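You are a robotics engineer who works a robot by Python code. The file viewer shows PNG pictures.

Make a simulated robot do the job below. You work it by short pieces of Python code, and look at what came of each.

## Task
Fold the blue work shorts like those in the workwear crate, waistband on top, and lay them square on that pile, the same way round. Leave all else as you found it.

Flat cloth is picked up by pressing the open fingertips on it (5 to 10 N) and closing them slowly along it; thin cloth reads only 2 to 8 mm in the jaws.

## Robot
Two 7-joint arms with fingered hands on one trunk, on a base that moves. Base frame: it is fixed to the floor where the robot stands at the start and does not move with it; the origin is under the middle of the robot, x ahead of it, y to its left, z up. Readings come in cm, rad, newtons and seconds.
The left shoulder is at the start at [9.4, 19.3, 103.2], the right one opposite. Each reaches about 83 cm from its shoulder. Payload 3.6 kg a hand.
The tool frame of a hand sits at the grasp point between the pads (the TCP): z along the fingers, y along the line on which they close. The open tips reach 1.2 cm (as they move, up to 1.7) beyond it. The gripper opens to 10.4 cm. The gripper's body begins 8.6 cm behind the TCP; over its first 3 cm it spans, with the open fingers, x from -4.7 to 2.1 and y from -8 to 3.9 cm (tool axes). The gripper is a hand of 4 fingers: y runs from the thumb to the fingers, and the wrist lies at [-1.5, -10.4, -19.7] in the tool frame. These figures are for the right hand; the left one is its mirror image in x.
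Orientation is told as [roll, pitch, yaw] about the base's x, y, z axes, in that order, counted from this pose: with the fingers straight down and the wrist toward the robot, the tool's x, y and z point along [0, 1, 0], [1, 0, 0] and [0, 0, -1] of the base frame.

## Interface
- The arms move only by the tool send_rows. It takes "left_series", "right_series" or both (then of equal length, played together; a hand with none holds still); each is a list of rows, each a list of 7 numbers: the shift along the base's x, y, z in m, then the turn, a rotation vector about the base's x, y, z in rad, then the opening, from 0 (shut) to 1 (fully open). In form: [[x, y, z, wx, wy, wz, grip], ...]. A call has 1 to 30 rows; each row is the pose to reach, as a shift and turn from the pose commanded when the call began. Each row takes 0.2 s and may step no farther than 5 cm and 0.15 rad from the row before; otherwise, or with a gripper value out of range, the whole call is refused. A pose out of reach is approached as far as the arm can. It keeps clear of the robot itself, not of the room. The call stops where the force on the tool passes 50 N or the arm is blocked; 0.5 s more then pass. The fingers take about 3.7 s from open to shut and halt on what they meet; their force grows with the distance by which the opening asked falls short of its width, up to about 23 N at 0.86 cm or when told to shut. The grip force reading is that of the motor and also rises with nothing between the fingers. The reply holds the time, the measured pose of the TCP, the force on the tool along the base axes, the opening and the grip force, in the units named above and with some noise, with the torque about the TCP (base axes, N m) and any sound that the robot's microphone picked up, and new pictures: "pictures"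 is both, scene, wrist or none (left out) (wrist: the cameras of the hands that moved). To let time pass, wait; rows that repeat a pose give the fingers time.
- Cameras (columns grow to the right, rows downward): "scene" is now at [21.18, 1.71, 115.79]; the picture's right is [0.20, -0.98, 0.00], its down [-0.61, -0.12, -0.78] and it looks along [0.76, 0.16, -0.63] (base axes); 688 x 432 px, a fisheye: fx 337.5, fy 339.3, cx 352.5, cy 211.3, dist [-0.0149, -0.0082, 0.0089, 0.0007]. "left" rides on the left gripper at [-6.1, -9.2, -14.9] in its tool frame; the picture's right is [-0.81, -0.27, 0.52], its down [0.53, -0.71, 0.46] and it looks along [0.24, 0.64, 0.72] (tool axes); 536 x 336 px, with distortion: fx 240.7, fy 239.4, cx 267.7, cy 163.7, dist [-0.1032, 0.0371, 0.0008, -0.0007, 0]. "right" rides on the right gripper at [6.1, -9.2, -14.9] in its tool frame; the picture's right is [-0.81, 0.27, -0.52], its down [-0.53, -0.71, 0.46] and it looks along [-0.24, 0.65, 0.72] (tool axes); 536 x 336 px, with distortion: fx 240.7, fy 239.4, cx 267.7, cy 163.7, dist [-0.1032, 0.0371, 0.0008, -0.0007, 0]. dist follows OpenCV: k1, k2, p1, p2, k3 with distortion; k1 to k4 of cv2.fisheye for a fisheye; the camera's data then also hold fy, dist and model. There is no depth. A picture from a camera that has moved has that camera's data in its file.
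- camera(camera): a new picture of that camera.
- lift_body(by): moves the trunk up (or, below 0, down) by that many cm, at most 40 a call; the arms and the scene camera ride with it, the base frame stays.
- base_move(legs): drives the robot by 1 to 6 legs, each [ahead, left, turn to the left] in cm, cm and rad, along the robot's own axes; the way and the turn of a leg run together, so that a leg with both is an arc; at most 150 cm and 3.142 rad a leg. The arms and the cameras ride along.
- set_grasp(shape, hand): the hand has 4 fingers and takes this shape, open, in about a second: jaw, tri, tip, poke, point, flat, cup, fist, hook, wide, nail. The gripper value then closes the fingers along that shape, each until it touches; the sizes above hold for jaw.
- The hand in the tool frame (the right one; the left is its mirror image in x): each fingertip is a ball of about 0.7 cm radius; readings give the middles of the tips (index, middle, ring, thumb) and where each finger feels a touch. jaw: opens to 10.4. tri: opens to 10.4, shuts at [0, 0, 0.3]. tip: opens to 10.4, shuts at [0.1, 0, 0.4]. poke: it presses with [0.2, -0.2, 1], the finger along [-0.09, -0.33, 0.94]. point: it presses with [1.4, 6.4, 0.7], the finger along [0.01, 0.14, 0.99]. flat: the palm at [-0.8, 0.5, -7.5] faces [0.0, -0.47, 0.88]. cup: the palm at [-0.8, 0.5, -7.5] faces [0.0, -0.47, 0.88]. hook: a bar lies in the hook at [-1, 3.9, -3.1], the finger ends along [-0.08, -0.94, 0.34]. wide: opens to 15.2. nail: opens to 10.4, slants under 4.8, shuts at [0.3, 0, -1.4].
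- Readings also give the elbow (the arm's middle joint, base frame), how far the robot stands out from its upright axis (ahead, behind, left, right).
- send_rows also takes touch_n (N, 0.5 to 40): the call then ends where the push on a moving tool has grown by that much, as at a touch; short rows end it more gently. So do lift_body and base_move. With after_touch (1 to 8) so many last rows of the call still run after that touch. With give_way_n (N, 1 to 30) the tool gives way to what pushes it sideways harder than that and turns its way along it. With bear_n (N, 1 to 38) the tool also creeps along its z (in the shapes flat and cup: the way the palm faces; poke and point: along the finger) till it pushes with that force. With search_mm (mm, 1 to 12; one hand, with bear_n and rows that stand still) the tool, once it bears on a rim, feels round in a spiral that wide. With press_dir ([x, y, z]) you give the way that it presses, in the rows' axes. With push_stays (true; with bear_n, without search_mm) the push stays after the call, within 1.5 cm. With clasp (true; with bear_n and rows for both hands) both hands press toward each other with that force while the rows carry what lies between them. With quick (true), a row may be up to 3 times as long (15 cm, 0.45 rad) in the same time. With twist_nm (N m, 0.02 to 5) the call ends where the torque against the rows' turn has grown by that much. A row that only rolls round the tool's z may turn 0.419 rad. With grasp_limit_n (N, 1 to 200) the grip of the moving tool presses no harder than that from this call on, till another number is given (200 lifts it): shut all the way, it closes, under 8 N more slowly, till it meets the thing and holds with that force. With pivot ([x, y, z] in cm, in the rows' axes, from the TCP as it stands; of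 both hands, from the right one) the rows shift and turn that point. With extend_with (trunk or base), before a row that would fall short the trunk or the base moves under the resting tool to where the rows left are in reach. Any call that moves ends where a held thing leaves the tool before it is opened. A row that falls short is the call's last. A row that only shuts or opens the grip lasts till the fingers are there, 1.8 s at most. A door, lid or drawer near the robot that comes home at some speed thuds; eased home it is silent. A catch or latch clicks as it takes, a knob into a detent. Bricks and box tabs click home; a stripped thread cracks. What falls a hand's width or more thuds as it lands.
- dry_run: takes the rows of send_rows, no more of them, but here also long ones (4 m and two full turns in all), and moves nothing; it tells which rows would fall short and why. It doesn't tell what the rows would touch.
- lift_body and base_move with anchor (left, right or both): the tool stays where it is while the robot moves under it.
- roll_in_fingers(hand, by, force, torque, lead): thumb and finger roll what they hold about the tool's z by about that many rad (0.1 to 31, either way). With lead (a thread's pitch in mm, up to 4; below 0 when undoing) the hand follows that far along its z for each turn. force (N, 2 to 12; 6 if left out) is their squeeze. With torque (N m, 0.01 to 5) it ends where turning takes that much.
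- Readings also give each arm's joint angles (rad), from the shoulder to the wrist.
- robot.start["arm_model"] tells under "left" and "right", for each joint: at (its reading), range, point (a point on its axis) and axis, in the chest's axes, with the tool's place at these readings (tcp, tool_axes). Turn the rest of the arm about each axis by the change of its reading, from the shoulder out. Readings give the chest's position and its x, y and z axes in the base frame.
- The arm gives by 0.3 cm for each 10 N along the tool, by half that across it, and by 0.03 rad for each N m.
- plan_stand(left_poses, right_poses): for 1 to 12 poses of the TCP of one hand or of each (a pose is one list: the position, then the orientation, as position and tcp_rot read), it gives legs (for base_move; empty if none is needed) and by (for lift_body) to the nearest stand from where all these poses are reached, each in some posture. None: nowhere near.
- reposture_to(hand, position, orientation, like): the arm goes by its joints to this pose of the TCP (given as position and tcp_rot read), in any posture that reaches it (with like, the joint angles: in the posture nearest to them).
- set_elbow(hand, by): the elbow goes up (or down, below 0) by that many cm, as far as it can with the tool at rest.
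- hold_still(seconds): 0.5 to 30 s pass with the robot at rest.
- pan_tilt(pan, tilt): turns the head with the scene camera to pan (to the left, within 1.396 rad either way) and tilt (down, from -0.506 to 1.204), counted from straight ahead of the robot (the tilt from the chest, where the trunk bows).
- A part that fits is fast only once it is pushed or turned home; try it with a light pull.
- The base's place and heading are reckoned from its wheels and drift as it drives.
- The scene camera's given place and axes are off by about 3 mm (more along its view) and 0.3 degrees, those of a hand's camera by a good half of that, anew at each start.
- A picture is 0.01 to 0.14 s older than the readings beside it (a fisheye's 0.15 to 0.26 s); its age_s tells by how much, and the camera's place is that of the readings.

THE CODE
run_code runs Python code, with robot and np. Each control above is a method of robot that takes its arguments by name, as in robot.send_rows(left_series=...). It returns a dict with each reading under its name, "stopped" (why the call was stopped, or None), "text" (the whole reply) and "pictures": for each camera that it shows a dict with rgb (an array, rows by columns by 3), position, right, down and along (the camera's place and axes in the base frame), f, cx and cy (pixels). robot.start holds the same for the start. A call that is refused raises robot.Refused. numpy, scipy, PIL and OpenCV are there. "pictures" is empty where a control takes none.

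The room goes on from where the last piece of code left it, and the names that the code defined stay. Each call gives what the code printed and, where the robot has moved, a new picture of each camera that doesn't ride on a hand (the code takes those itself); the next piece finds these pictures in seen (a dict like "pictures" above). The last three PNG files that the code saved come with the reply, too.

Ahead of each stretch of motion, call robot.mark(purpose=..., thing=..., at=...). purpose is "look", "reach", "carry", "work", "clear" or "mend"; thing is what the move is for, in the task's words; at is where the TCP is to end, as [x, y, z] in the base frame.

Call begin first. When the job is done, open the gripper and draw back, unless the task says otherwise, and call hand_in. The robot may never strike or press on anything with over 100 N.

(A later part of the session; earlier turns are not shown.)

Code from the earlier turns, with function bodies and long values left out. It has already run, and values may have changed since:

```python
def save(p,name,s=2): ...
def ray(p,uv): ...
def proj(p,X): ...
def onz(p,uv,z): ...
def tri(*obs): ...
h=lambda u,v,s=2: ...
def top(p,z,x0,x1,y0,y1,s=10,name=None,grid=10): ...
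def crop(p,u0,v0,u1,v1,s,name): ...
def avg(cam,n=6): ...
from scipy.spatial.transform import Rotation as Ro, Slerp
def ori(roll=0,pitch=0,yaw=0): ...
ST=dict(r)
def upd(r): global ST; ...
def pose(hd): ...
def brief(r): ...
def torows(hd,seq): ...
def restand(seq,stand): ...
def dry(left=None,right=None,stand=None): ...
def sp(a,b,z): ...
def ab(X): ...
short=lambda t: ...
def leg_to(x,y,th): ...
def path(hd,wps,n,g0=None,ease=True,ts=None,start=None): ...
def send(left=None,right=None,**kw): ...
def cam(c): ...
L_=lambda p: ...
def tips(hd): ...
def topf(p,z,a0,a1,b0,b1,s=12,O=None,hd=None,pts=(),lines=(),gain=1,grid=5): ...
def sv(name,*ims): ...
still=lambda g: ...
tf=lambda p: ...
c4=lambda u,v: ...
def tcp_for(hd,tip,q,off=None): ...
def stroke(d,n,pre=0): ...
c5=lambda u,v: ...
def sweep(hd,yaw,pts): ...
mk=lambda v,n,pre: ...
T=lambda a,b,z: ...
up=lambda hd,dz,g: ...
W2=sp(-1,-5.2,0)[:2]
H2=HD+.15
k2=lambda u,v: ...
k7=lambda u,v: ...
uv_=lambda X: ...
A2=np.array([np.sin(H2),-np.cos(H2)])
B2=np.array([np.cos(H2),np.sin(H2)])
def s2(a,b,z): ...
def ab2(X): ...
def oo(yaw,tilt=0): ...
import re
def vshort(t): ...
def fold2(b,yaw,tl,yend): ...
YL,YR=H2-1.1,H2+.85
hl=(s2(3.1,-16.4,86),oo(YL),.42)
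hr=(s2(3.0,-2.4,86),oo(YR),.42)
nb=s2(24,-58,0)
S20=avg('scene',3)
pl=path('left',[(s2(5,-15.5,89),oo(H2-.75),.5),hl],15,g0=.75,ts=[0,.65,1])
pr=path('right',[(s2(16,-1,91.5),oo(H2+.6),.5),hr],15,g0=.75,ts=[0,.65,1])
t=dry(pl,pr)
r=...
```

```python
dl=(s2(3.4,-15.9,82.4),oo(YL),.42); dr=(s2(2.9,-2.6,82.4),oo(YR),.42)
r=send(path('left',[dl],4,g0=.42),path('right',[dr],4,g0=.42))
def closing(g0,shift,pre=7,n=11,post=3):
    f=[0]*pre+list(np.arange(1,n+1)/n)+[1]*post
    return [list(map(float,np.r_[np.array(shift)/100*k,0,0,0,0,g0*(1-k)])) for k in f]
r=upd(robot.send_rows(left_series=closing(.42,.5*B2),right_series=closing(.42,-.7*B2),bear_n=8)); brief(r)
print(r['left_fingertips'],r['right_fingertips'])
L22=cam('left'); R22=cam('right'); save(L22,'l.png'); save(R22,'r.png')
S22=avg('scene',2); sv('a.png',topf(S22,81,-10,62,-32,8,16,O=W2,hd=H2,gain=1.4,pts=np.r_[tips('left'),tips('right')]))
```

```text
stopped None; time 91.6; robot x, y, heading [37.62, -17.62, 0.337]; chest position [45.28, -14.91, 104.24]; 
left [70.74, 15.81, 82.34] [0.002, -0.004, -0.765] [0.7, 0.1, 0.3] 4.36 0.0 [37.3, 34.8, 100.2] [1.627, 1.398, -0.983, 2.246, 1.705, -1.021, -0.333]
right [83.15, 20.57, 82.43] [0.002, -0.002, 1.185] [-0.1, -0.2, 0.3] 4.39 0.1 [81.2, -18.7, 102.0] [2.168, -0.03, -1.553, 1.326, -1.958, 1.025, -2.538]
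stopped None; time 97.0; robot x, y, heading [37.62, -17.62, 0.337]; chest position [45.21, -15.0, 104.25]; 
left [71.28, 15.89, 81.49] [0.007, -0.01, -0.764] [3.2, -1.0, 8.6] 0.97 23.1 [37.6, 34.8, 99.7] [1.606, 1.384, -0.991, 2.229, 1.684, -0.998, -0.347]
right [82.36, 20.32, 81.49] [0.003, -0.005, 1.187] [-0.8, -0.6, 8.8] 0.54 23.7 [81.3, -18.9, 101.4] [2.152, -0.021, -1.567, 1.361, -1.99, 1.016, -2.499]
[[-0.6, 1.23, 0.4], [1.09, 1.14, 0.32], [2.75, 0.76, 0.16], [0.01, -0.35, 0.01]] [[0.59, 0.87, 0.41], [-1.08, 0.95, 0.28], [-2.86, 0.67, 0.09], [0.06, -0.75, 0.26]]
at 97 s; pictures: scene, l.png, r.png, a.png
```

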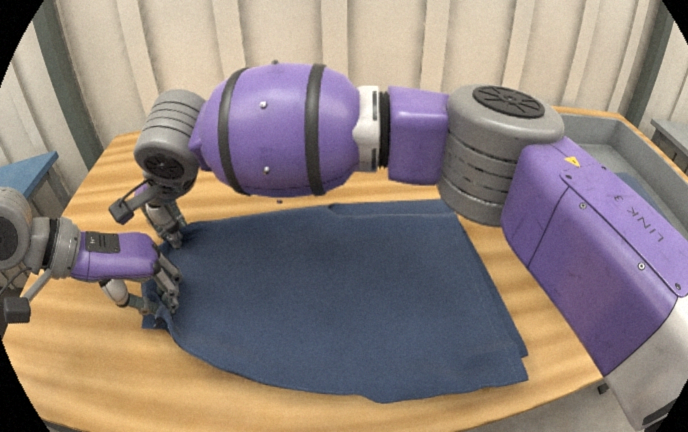

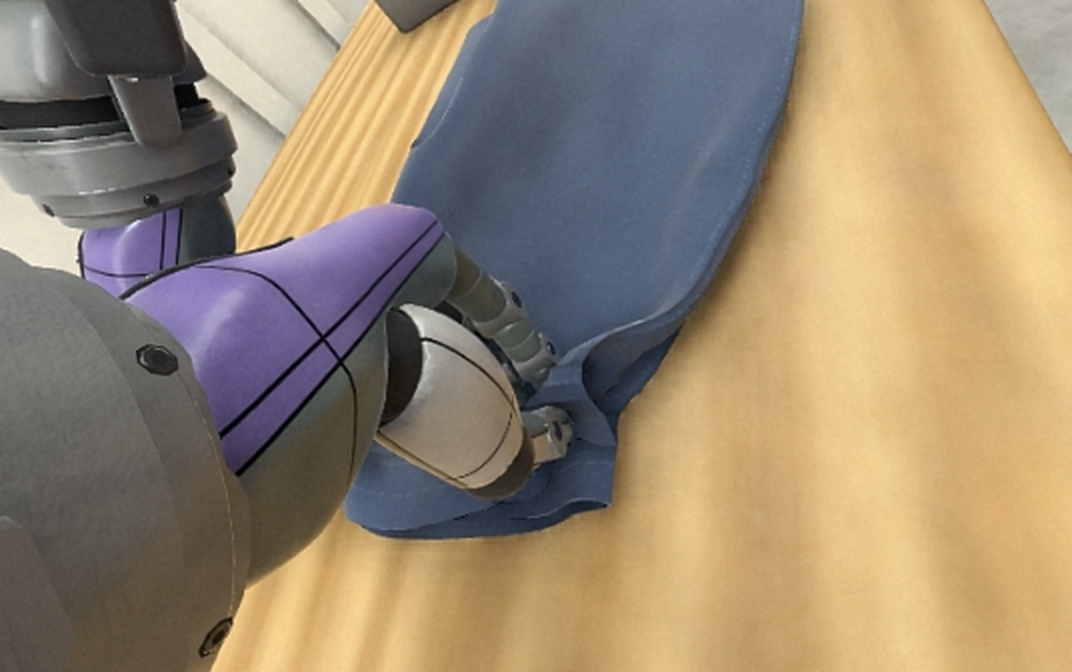

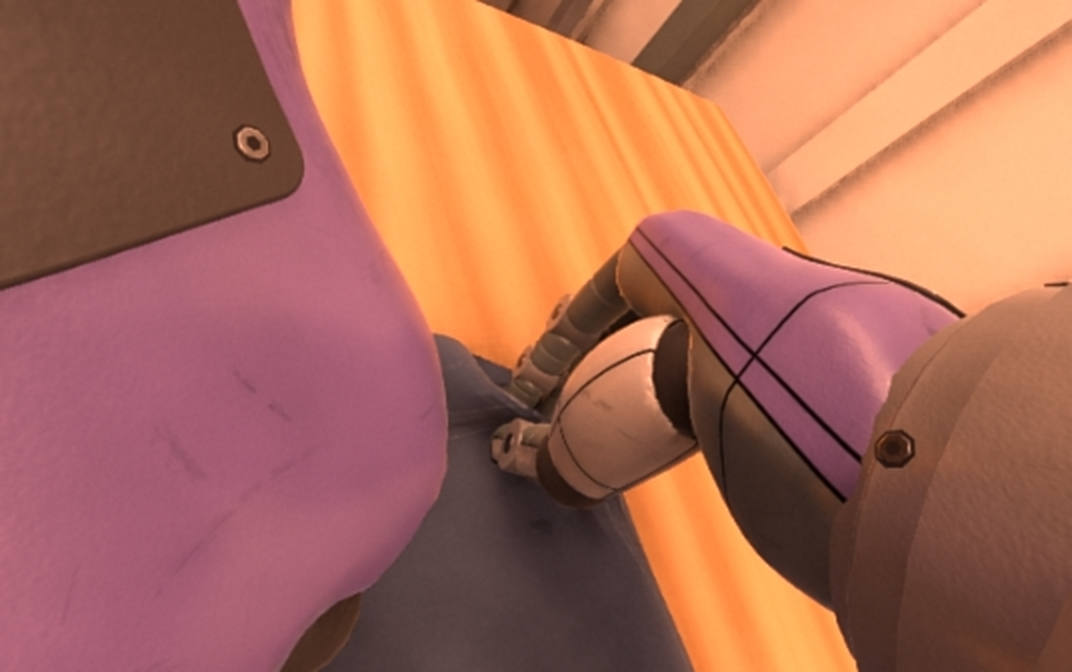

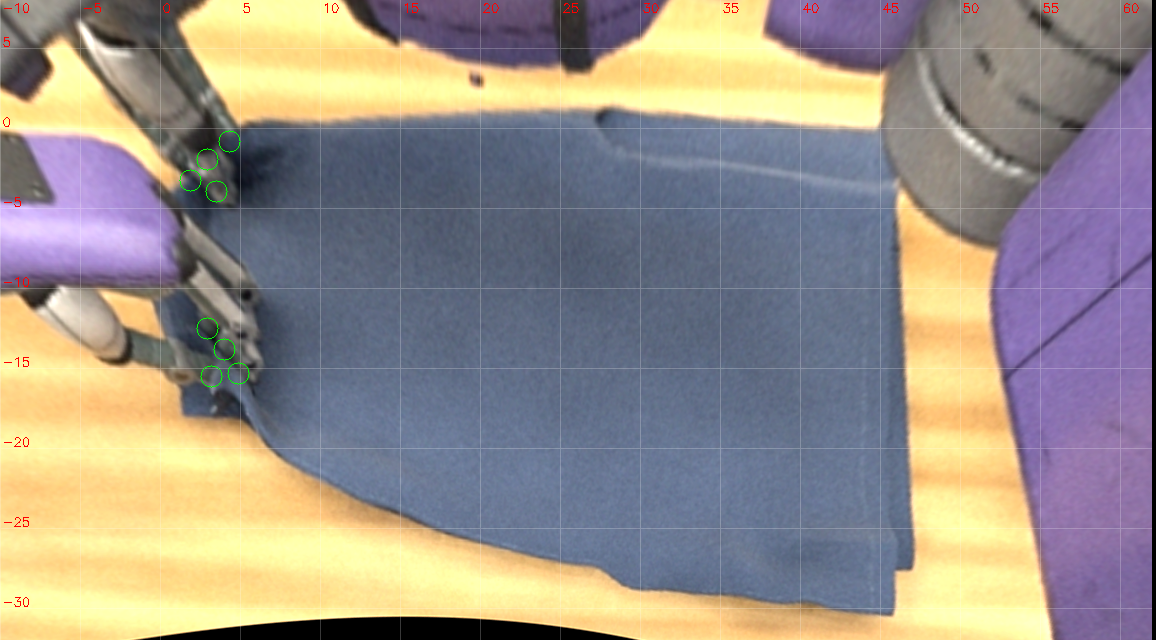

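```python
robot.mark(purpose="work",thing="fold the waistband over onto the legs",at=L_(s2(0,-3.3,90)))
pl=path('left',[(s2(-2.2,-15.4,84.5),oo(YL),0),(s2(0.3,-15.4,90),oo(YL),0)],9,g0=0)
pr=path('right',[(s2(-2.7,-3.3,84.5),oo(YR),0),(s2(-.2,-3.3,90),oo(YR),0)],9,g0=0)
t=dry(pl,pr); print(vshort(t))
if t.startswith('every'):
    r=send(pl,pr)
    L23=cam('left'); R23=cam('right'); save(L23,'l.png'); save(R23,'r.png')
    S23=avg('scene',2); sv('a.png',topf(S23,81,-15,57,-32,8,16,O=W2,hd=H2,gain=1.4,pts=np.r_[tips('left'),tips('right')]))
```

```text
every row is in reach
stopped None; time 99.3; robot x, y, heading [37.62, -17.62, 0.337]; chest position [45.26, -14.92, 104.27]; 
left [70.11, 18.99, 89.61] [0.0, 0.009, -0.764] [1.4, 0.2, -0.3] 0.18 23.1 [37.0, 34.9, 101.7] [1.73, 1.417, -0.831, 2.154, 1.897, -1.241, -0.389]
right [81.5, 23.34, 89.54] [-0.002, 0.002, 1.178] [-1.6, -0.4, -0.7] 0.47 23.1 [79.3, -15.7, 106.9] [2.327, -0.141, -1.522, 1.201, -1.808, 1.087, -2.562]
at 99 s; pictures: scene, l.png, r.png, a.png
```

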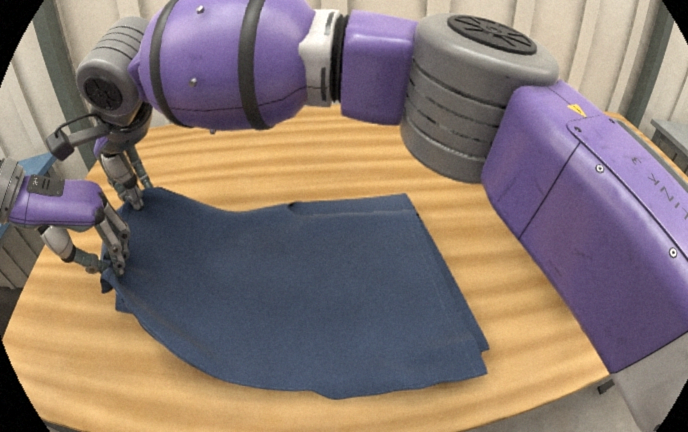

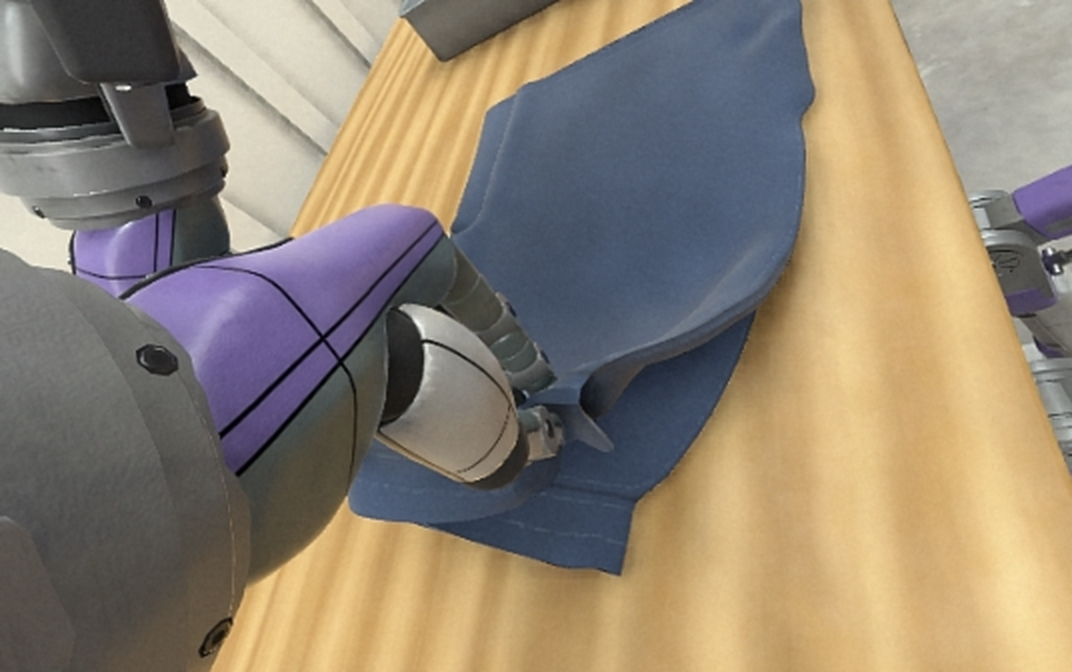

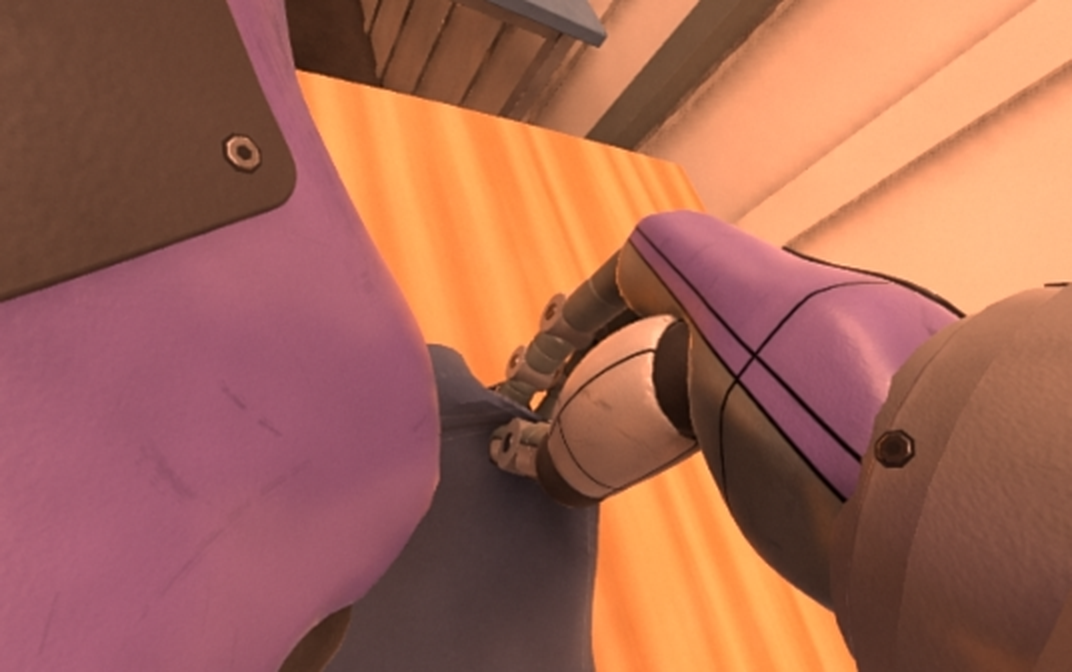

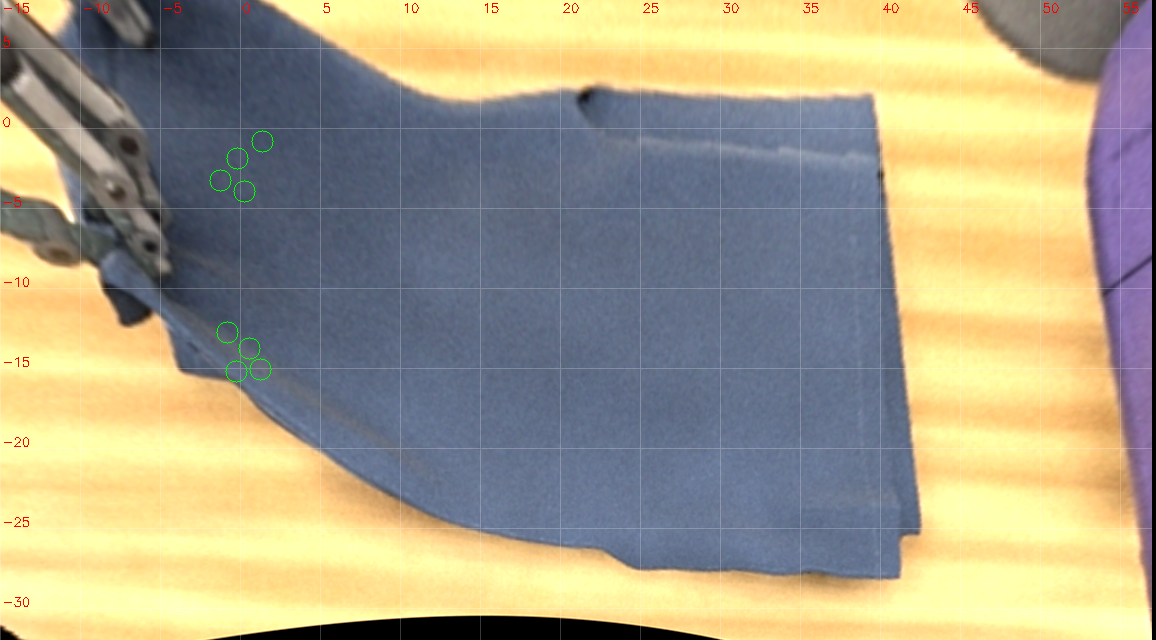

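```python
robot.mark(purpose="mend",thing="grip both layers of the waistband corner",at=L_(s2(-1.5,-15.5,82.6)))
pl=path('left',[(s2(-1.3,-15.5,85),oo(YL),0),(s2(-1.6,-15.6,82.7),oo(YL),0)],7,g0=0)
pr=path('right',[(s2(-2.3,-3.3,85),oo(YR),0),(s2(-2.8,-3.3,82.4),oo(YR),0)],7,g0=0)
pl+= [(pl[-1][0]+[0,0,dz],pl[-1][1],g) for dz,g in [(0,.1),(.1,.2),(.3,.3),(.6,.4),(.9,.5),(1.1,.52),(1.2,.52),(1.2,.52)]]; pr+=[pr[-1]]*8
r=send(pl,pr)
L24=cam('left'); R24=cam('right'); save(L24,'l.png')
S24=avg('scene',2); tp=np.r_[tips('left'),tips('right')]
sv('a.png',topf(S24,81,-15,50,-32,8,16,O=W2,hd=H2,gain=1.4,pts=tp))
sv('b.png',topf(L24,80.7,-12,14,-26,4,24,O=W2,hd=H2,gain=1.5,pts=tp))
```

```text
stopped None; time 103.0; robot x, y, heading [37.62, -17.62, 0.337]; chest position [45.26, -14.91, 104.27]; 
left [69.27, 20.61, 83.9] [-0.007, 0.002, -0.764] [0.3, 0.0, 0.1] 5.18 0.0 [34.5, 34.6, 101.9] [1.573, 1.503, -0.895, 2.149, 1.883, -1.065, -0.545]
right [80.57, 25.79, 82.39] [-0.002, 0.004, 1.187] [0.1, -0.1, 0.0] 0.47 22.7 [77.9, -13.3, 103.1] [2.208, -0.23, -1.609, 1.1, -1.892, 0.979, -2.552]
at 103 s; pictures: scene, l.png, a.png, b.png
```

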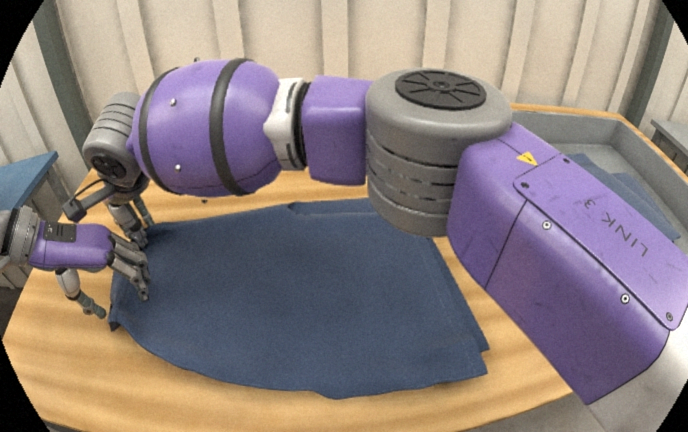

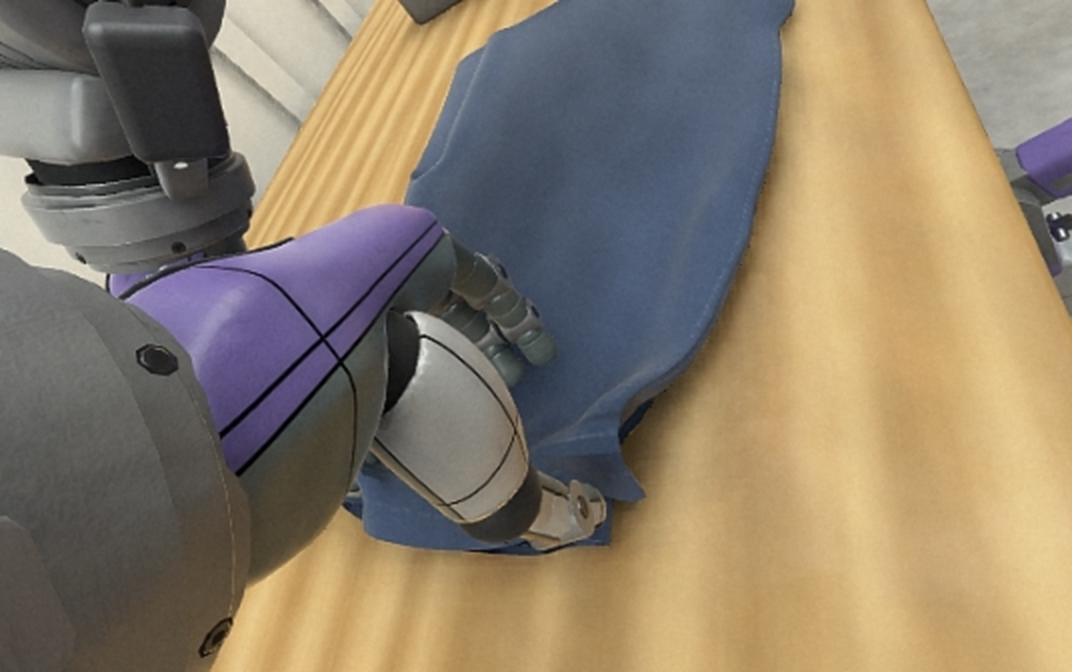

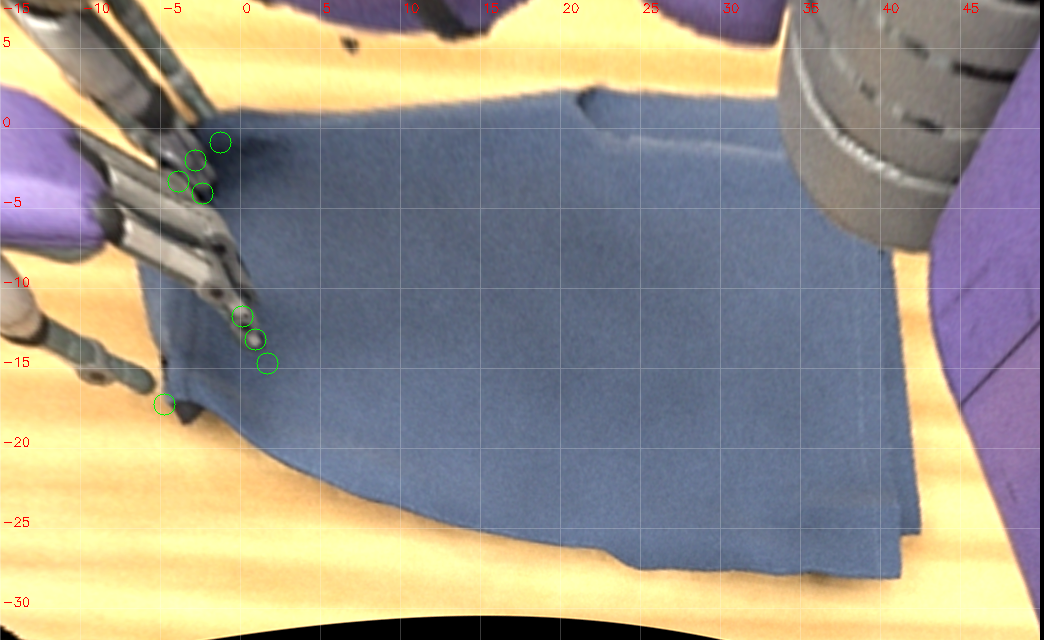

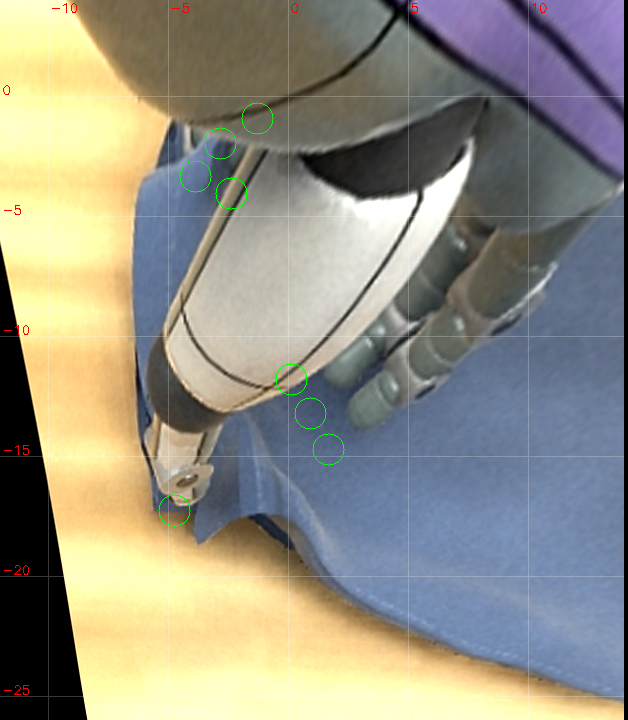

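```python
YL=H2-1.3; fL=np.sin(1.3)*A2+np.cos(1.3)*B2
dl=(s2(-1.95,-15.2,82.0),oo(YL),.52)
pl=path('left',[(s2(-2.1,-15.3,83.3),oo(YL),.52),dl],5,g0=.52,ts=[0,.5,1])
t=dry(pl+[(dl[0]+np.r_[fL*.8,-.6],dl[1],0)]); print(vshort(t))
if t.startswith('every'):
    r=send(pl)
    r=upd(robot.send_rows(left_series=[still(.52)]*5,bear_n=10)); brief(r)
    L25=cam('left'); save(L25,'l0.png'); print(ab2(tips('left')))
    r=upd(robot.send_rows(left_series=closing(.52,.8*fL,pre=1,n=14),bear_n=10)); brief(r)
    print(r['left_fingertips'])
    L26=cam('left'); save(L26,'l.png'); crop(cam('scene'),40,220,240,370,5,'c.png')
```

```text
every row is in reach
stopped None; time 104.3; robot x, y, heading [37.62, -17.62, 0.337]; chest position [45.26, -14.91, 104.27]; 
left [69.64, 21.02, 81.96] [0.0, -0.003, -0.967] [0.1, 0.0, 0.0] 5.18 0.0 [36.3, 34.7, 100.4] [1.539, 1.429, -0.899, 2.046, 1.953, -1.143, -0.808]
right [80.57, 25.79, 82.39] [-0.002, 0.004, 1.187] [0.0, -0.3, 0.1] 0.47 22.7 [77.9, -13.3, 103.1] [2.208, -0.23, -1.609, 1.1, -1.892, 0.979, -2.552]
stopped None; time 105.6; robot x, y, heading [37.62, -17.62, 0.337]; chest position [45.22, -14.95, 104.27]; 
left [69.72, 20.98, 81.42] [0.003, -0.014, -0.967] [-1.5, 0.1, 9.5] 5.33 0.2 [36.2, 34.7, 100.3] [1.522, 1.431, -0.902, 2.042, 1.953, -1.121, -0.827]
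right [80.53, 25.76, 82.41] [-0.002, 0.002, 1.187] [0.3, -0.2, 0.3] 0.47 22.9 [77.9, -13.3, 103.0] [2.208, -0.23, -1.609, 1.1, -1.892, 0.979, -2.552]
[[  1.6  -14.84]
 [  1.03 -13.24]
 [  0.69 -11.66]
 [ -5.2  -16.05]]
stopped None; time 111.0; robot x, y, heading [37.62, -17.62, 0.337]; chest position [45.21, -14.96, 104.27]; 
left [70.12, 20.32, 81.44] [0.004, -0.007, -0.967] [-0.4, 0.1, 10.8] 0.94 23.3 [36.8, 34.8, 99.9] [1.529, 1.407, -0.899, 2.053, 1.925, -1.129, -0.791]
right [80.51, 25.76, 82.44] [-0.002, 0.002, 1.187] [-0.1, 0.2, 0.3] 0.47 23.0 [77.9, -13.3, 103.1] [2.208, -0.23, -1.609, 1.1, -1.892, 0.979, -2.552]
[[-0.46, 1.02, 0.34], [1.09, 0.98, 0.3], [2.78, 0.78, -0.01], [-0.02, -0.4, 0.04]]
at 111 s; pictures: scene, l0.png, l.png, c.png
```

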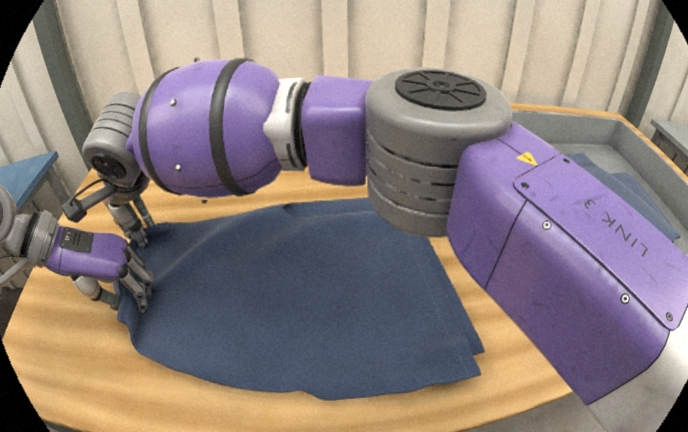

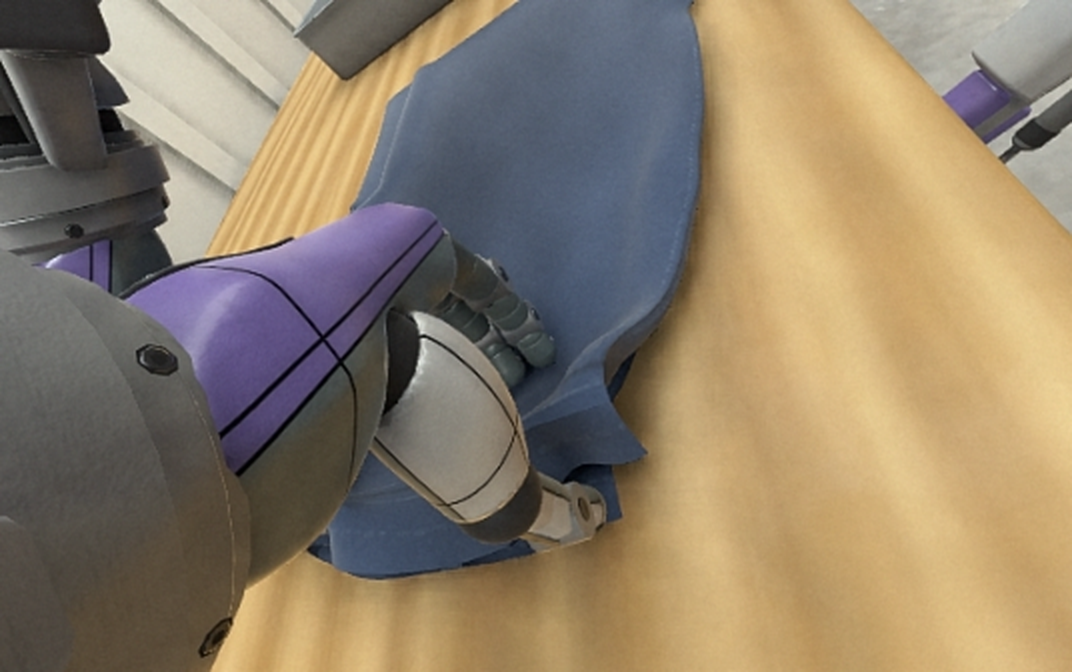

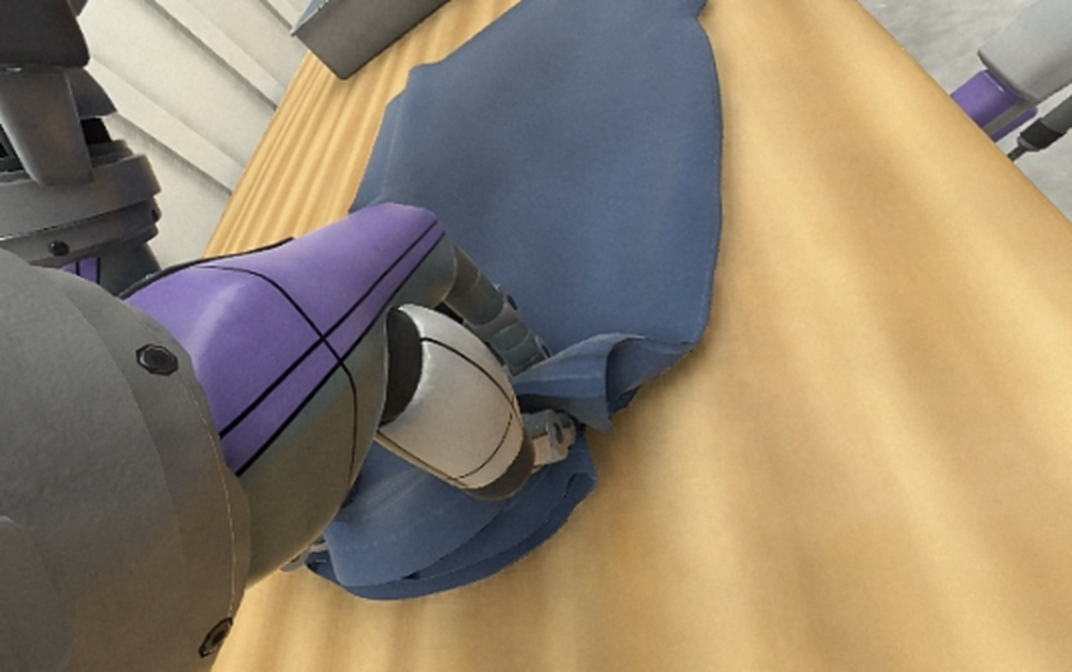

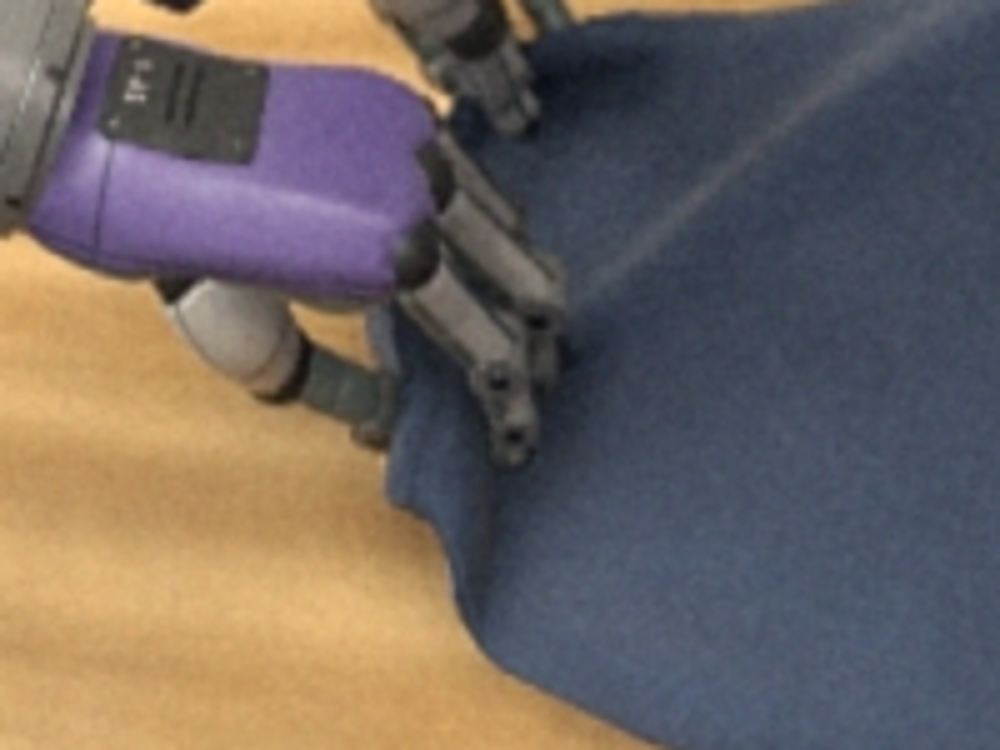

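```python
robot.mark(purpose="work",thing="fold the waistband over onto the legs",at=L_(s2(1,-3.3,90)))
print(ab2(pose('left')[0]),ab2(pose('right')[0]))
pl=path('left',[(s2(-.7,-15.1,85),oo(YL),0),(s2(2.2,-15.1,90.5),oo(YL+.05),0)],8,g0=0)
pr=path('right',[(s2(-2.3,-3.3,85),oo(YR),0),(s2(.9,-3.2,90.3),oo(YR),0)],8,g0=0)
t=dry(pl,pr); print(vshort(t))
if t.startswith('every'):
    r=send(pl,pr)
    L27=cam('left'); R27=cam('right'); save(L27,'l.png')
    S27=avg('scene',2); crop(S27,40,160,340,410,4,'c.png'); sv('a.png',topf(S27,81,-15,57,-32,8,16,O=W2,hd=H2,gain=1.4,pts=np.r_[tips('left'),tips('right')]))
```

```text
[[ -1.07 -14.96]] [[-2.79 -3.36]]
every row is in reach
stopped None; time 113.1; robot x, y, heading [37.62, -17.62, 0.337]; chest position [45.27, -14.91, 104.27]; 
left [71.12, 17.25, 89.99] [0.0, 0.007, -0.922] [2.7, 0.4, -0.9] 0.29 23.2 [40.2, 35.0, 100.1] [1.721, 1.3, -0.784, 2.107, 1.92, -1.339, -0.476]
right [81.9, 22.35, 90.31] [0.0, 0.002, 1.187] [-2.4, -0.6, -0.4] 0.47 23.0 [79.79, -16.7, 107.3] [2.335, -0.105, -1.511, 1.236, -1.792, 1.098, -2.576]
at 114 s; pictures: scene, l.png, c.png, a.png
```

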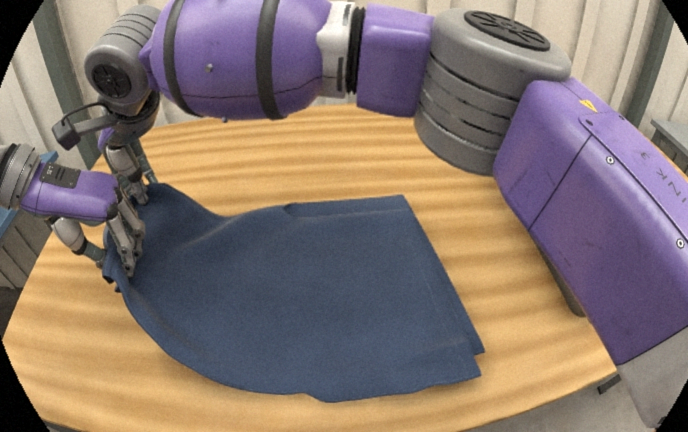

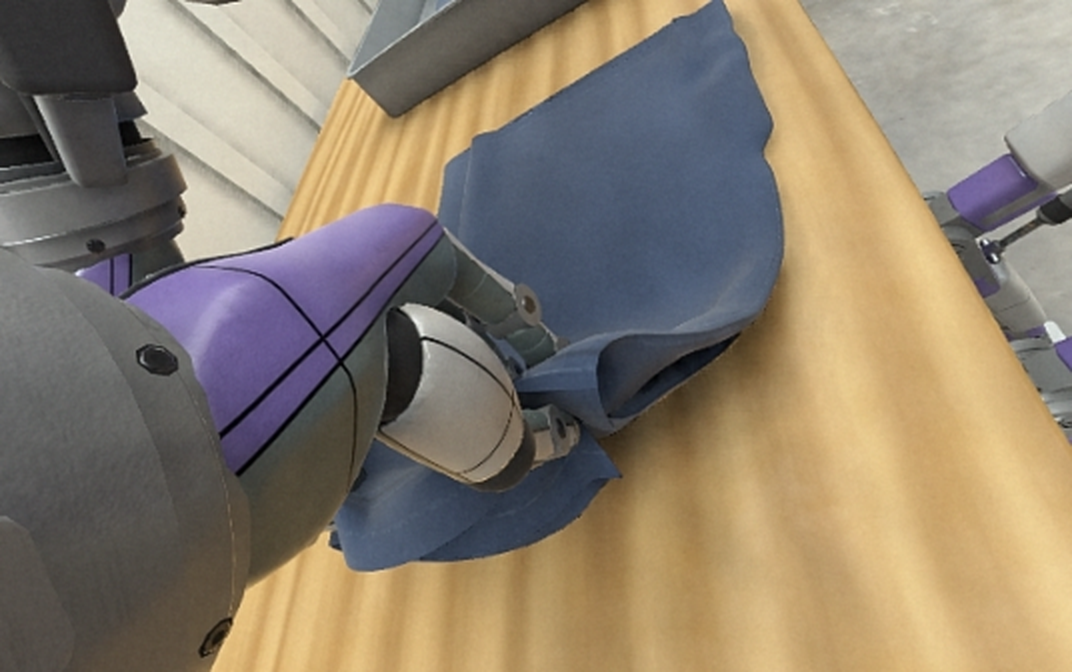

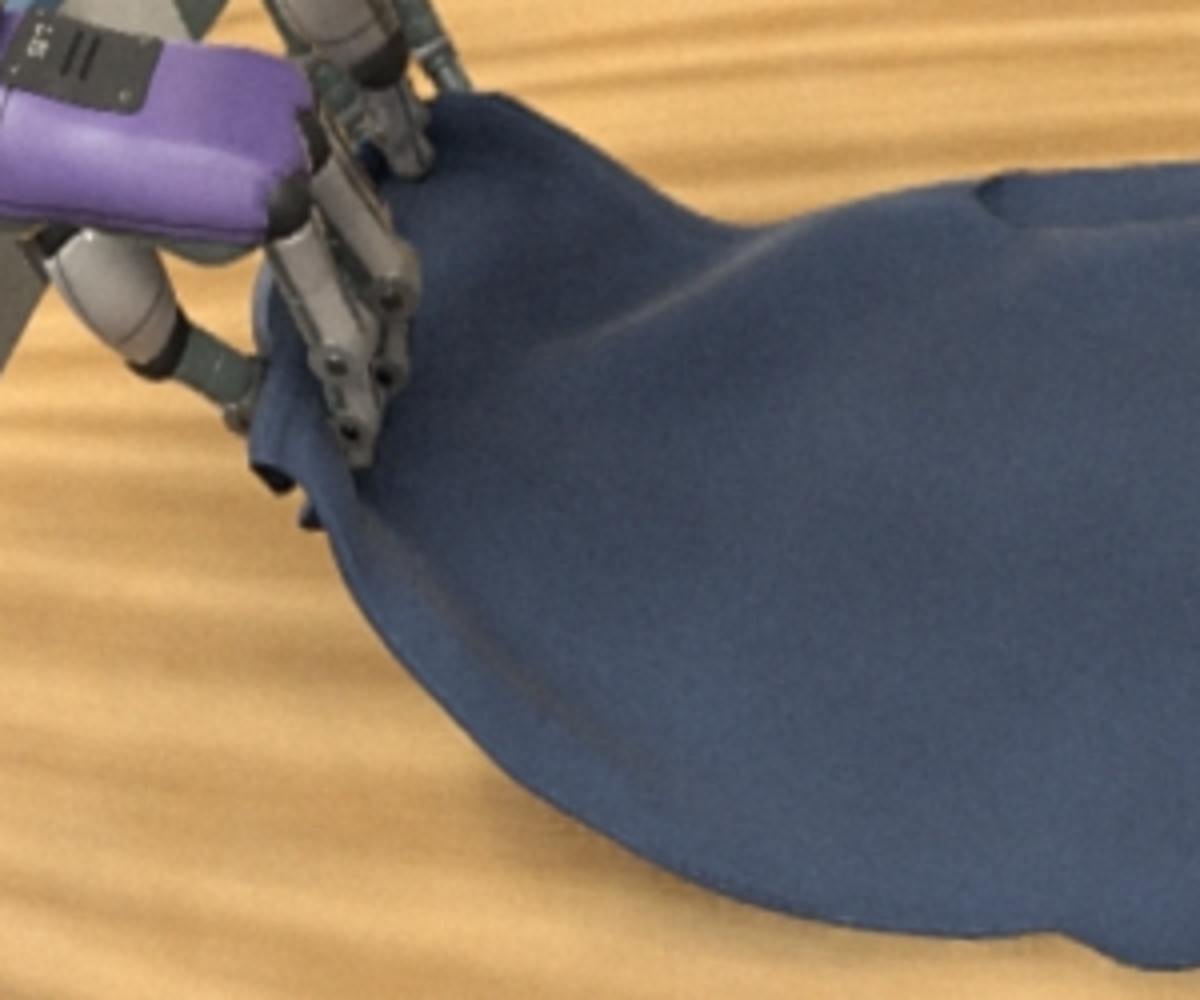

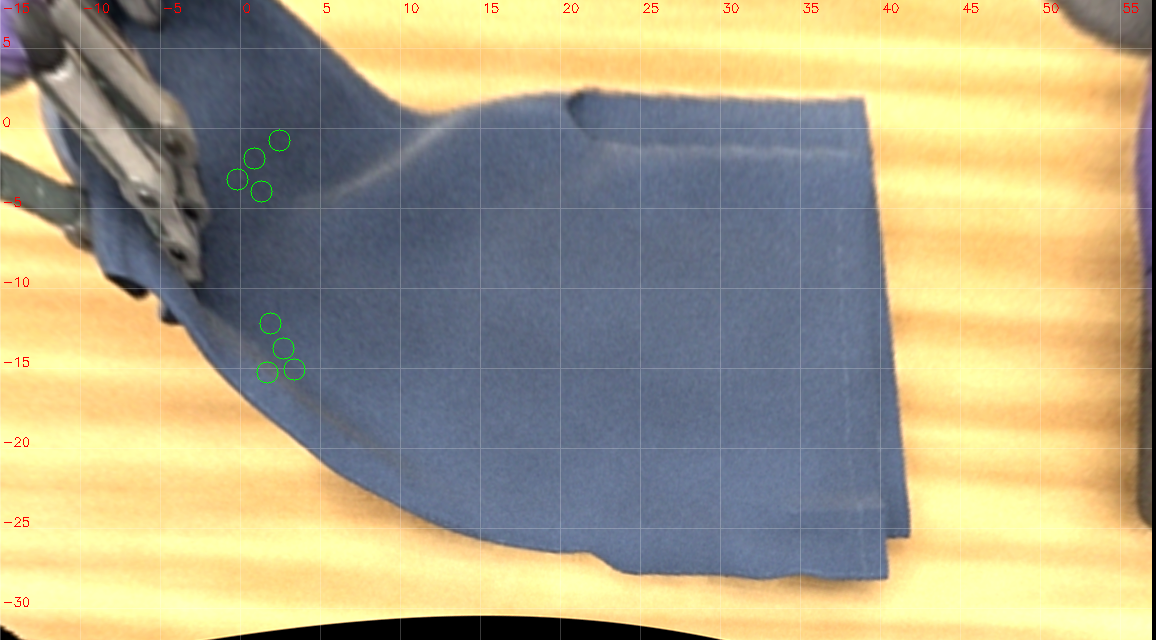

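```python
W3=s2(-8.06,-2.0,0)[:2]; H3=H2+.1
A3=np.array([np.sin(H3),-np.cos(H3)]); B3=np.array([np.cos(H3),np.sin(H3)])
def s3(a,b,z): return np.r_[W3+a*A3+b*B3,z]
def ab3(X): X=np.atleast_2d(X)[:,:2]-W3; return np.c_[X@A3,X@B3]
def o3(yaw,tilt=0): return Ro.from_rotvec(np.r_[B3,0]*tilt)*ori(0,0,yaw)
print(ab3(pose('left')[0]),ab3(pose('right')[0]))
def arc(yl,yr,tl,tr):
    y0l,y0r=ST['left_tcp_rot'][2],ST['right_tcp_rot'][2]
    fr=[.1,.3,.6,.85,1]
    wl=[(s3(a,b,z),o3(y0l+(H2+yl-y0l)*f,tl*f),0) for (a,b,z),f in zip([(17,-14.2,96),(27.5,-14.5,98.3),(38,-14.8,94.8),(44.2,-15,88.3),(46,-15,84.2)],fr)]
    wr=[(s3(a,b,z),o3(y0r+(H2+yr-y0r)*f,tr*f),0) for (a,b,z),f in zip([(16.6,-2.6,96.5),(27.7,-3.0,99),(39,-3.4,95.4),(45.8,-3.7,88.6),(47.8,-3.7,84.2)],fr)]
    ts=[0,.2,.42,.65,.86,1]
    return path('left',wl,24,g0=0,ts=ts),path('right',wr,24,g0=0,ts=ts)
for c in [(-1.3,.95,0,0),(-1.3,.85,0,0),(-1.3,.85,.2,.2),(-1.3,.75,.2,.2),(-1.2,.7,.25,.25),(-1.1,.65,.3,.3),(-1.1,.6,.4,.4),(-1.0,.5,.45,.45)]:
    print(c,vshort(dry(*arc(*c))))
```

```text
[[  8.86 -13.98]] [[ 8.78 -2.06]]
(-1.3, 0.95, 0, 0) right hand would fall short: row 16, 17, 18, 19, 20, 21, 22, 23, 24 (row 16: joint 7 at its end ; short by 2.3 cm and 0.035 rad; another posture of th
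(-1.3, 0.85, 0, 0) right hand would fall short: row 17, 18, 19, 20, 21, 22, 23, 24 (row 17: joint 7 at its end ; short by 1.1 cm and 0.0 rad; another posture of the arm 
(-1.3, 0.85, 0.2, 0.2) right hand would fall short: row 16, 17, 18, 19, 20, 21, 22, 23, 24 (row 16: joint 7 at its end ; short by 0.5 cm and 0.0 rad; another posture of the 
(-1.3, 0.75, 0.2, 0.2) right hand would fall short: row 19, 20, 21, 22, 23, 24 (row 19: joint 7 at its end ; short by 1.6 cm and 0.017 rad; another posture of the arm reache
(-1.2, 0.7, 0.25, 0.25) right hand would fall short: row 20, 21, 22, 23, 24 (row 20: joint 7 at its end ; short by 1.1 cm and 0.0 rad; another posture of the arm reaches the 
(-1.1, 0.65, 0.3, 0.3) right hand would fall short: row 22, 23, 24 (row 22: joint 7 at its end ; short by 0.9 cm and 0.017 rad; another posture of the arm reaches the last p
(-1.1, 0.6, 0.4, 0.4) right hand would fall short: row 23, 24 (row 23: joint 7 at its end ; short by 0.7 cm and 0.017 rad; another posture of the arm reaches the last pose;
(-1.0, 0.5, 0.45, 0.45) every row is in reach
at 114 s; pictures: scene
```

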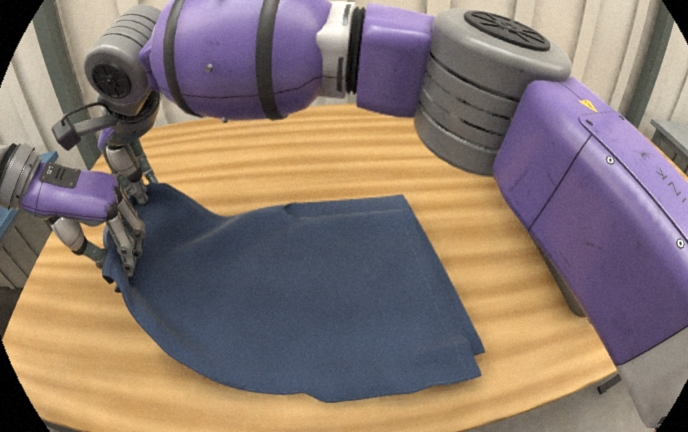

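```python
for c in [(-1.3,.5,.45,.45),(-1.15,.5,.45,.45),(-1.0,.5,.45,.45)]:
    pl,pr=arc(*c); t=dry(pl,pr); print(c,vshort(t))
    if t.startswith('every'): break
CF=c
robot.mark(purpose="work",thing="fold the waistband over onto the legs",at=L_(pr[-1][0]))
r=send(pl[:17],pr[:17]); print(ab3(pose('left')[0]),ab3(pose('right')[0]))
L28=cam('left'); R28=cam('right'); sv('lr.png',L28['rgb'],R28['rgb'])
S28=avg('scene',2); save(S28,'s.png'); sv('a.png',topf(S28,81,10,70,-36,8,16,O=W3,hd=H3,gain=1.4,pts=np.r_[tips('left'),tips('right')]))
```

```text
(-1.3, 0.5, 0.45, 0.45) every row is in reach
stopped None; time 118.0; robot x, y, heading [37.62, -17.62, 0.337]; chest position [45.26, -14.87, 104.2]; 
left [83.97, -12.84, 91.81] [0.059, 0.318, -0.934] [0.8, 0.0, -0.4] 0.07 22.7 [69.7, 14.8, 104.7] [2.229, 0.112, -1.251, 1.648, 1.487, -1.587, 0.227]
right [94.93, -9.26, 92.19] [0.288, -0.155, 0.902] [-1.0, 0.2, -0.6] 0.43 23.2 [79.6, -49.4, 103.0] [2.169, 0.995, -1.339, 1.864, -1.529, 0.925, -2.759]
[[ 41.57 -15.01]] [[42.94 -3.56]]
at 118 s; pictures: scene, lr.png, s.png, a.png
```

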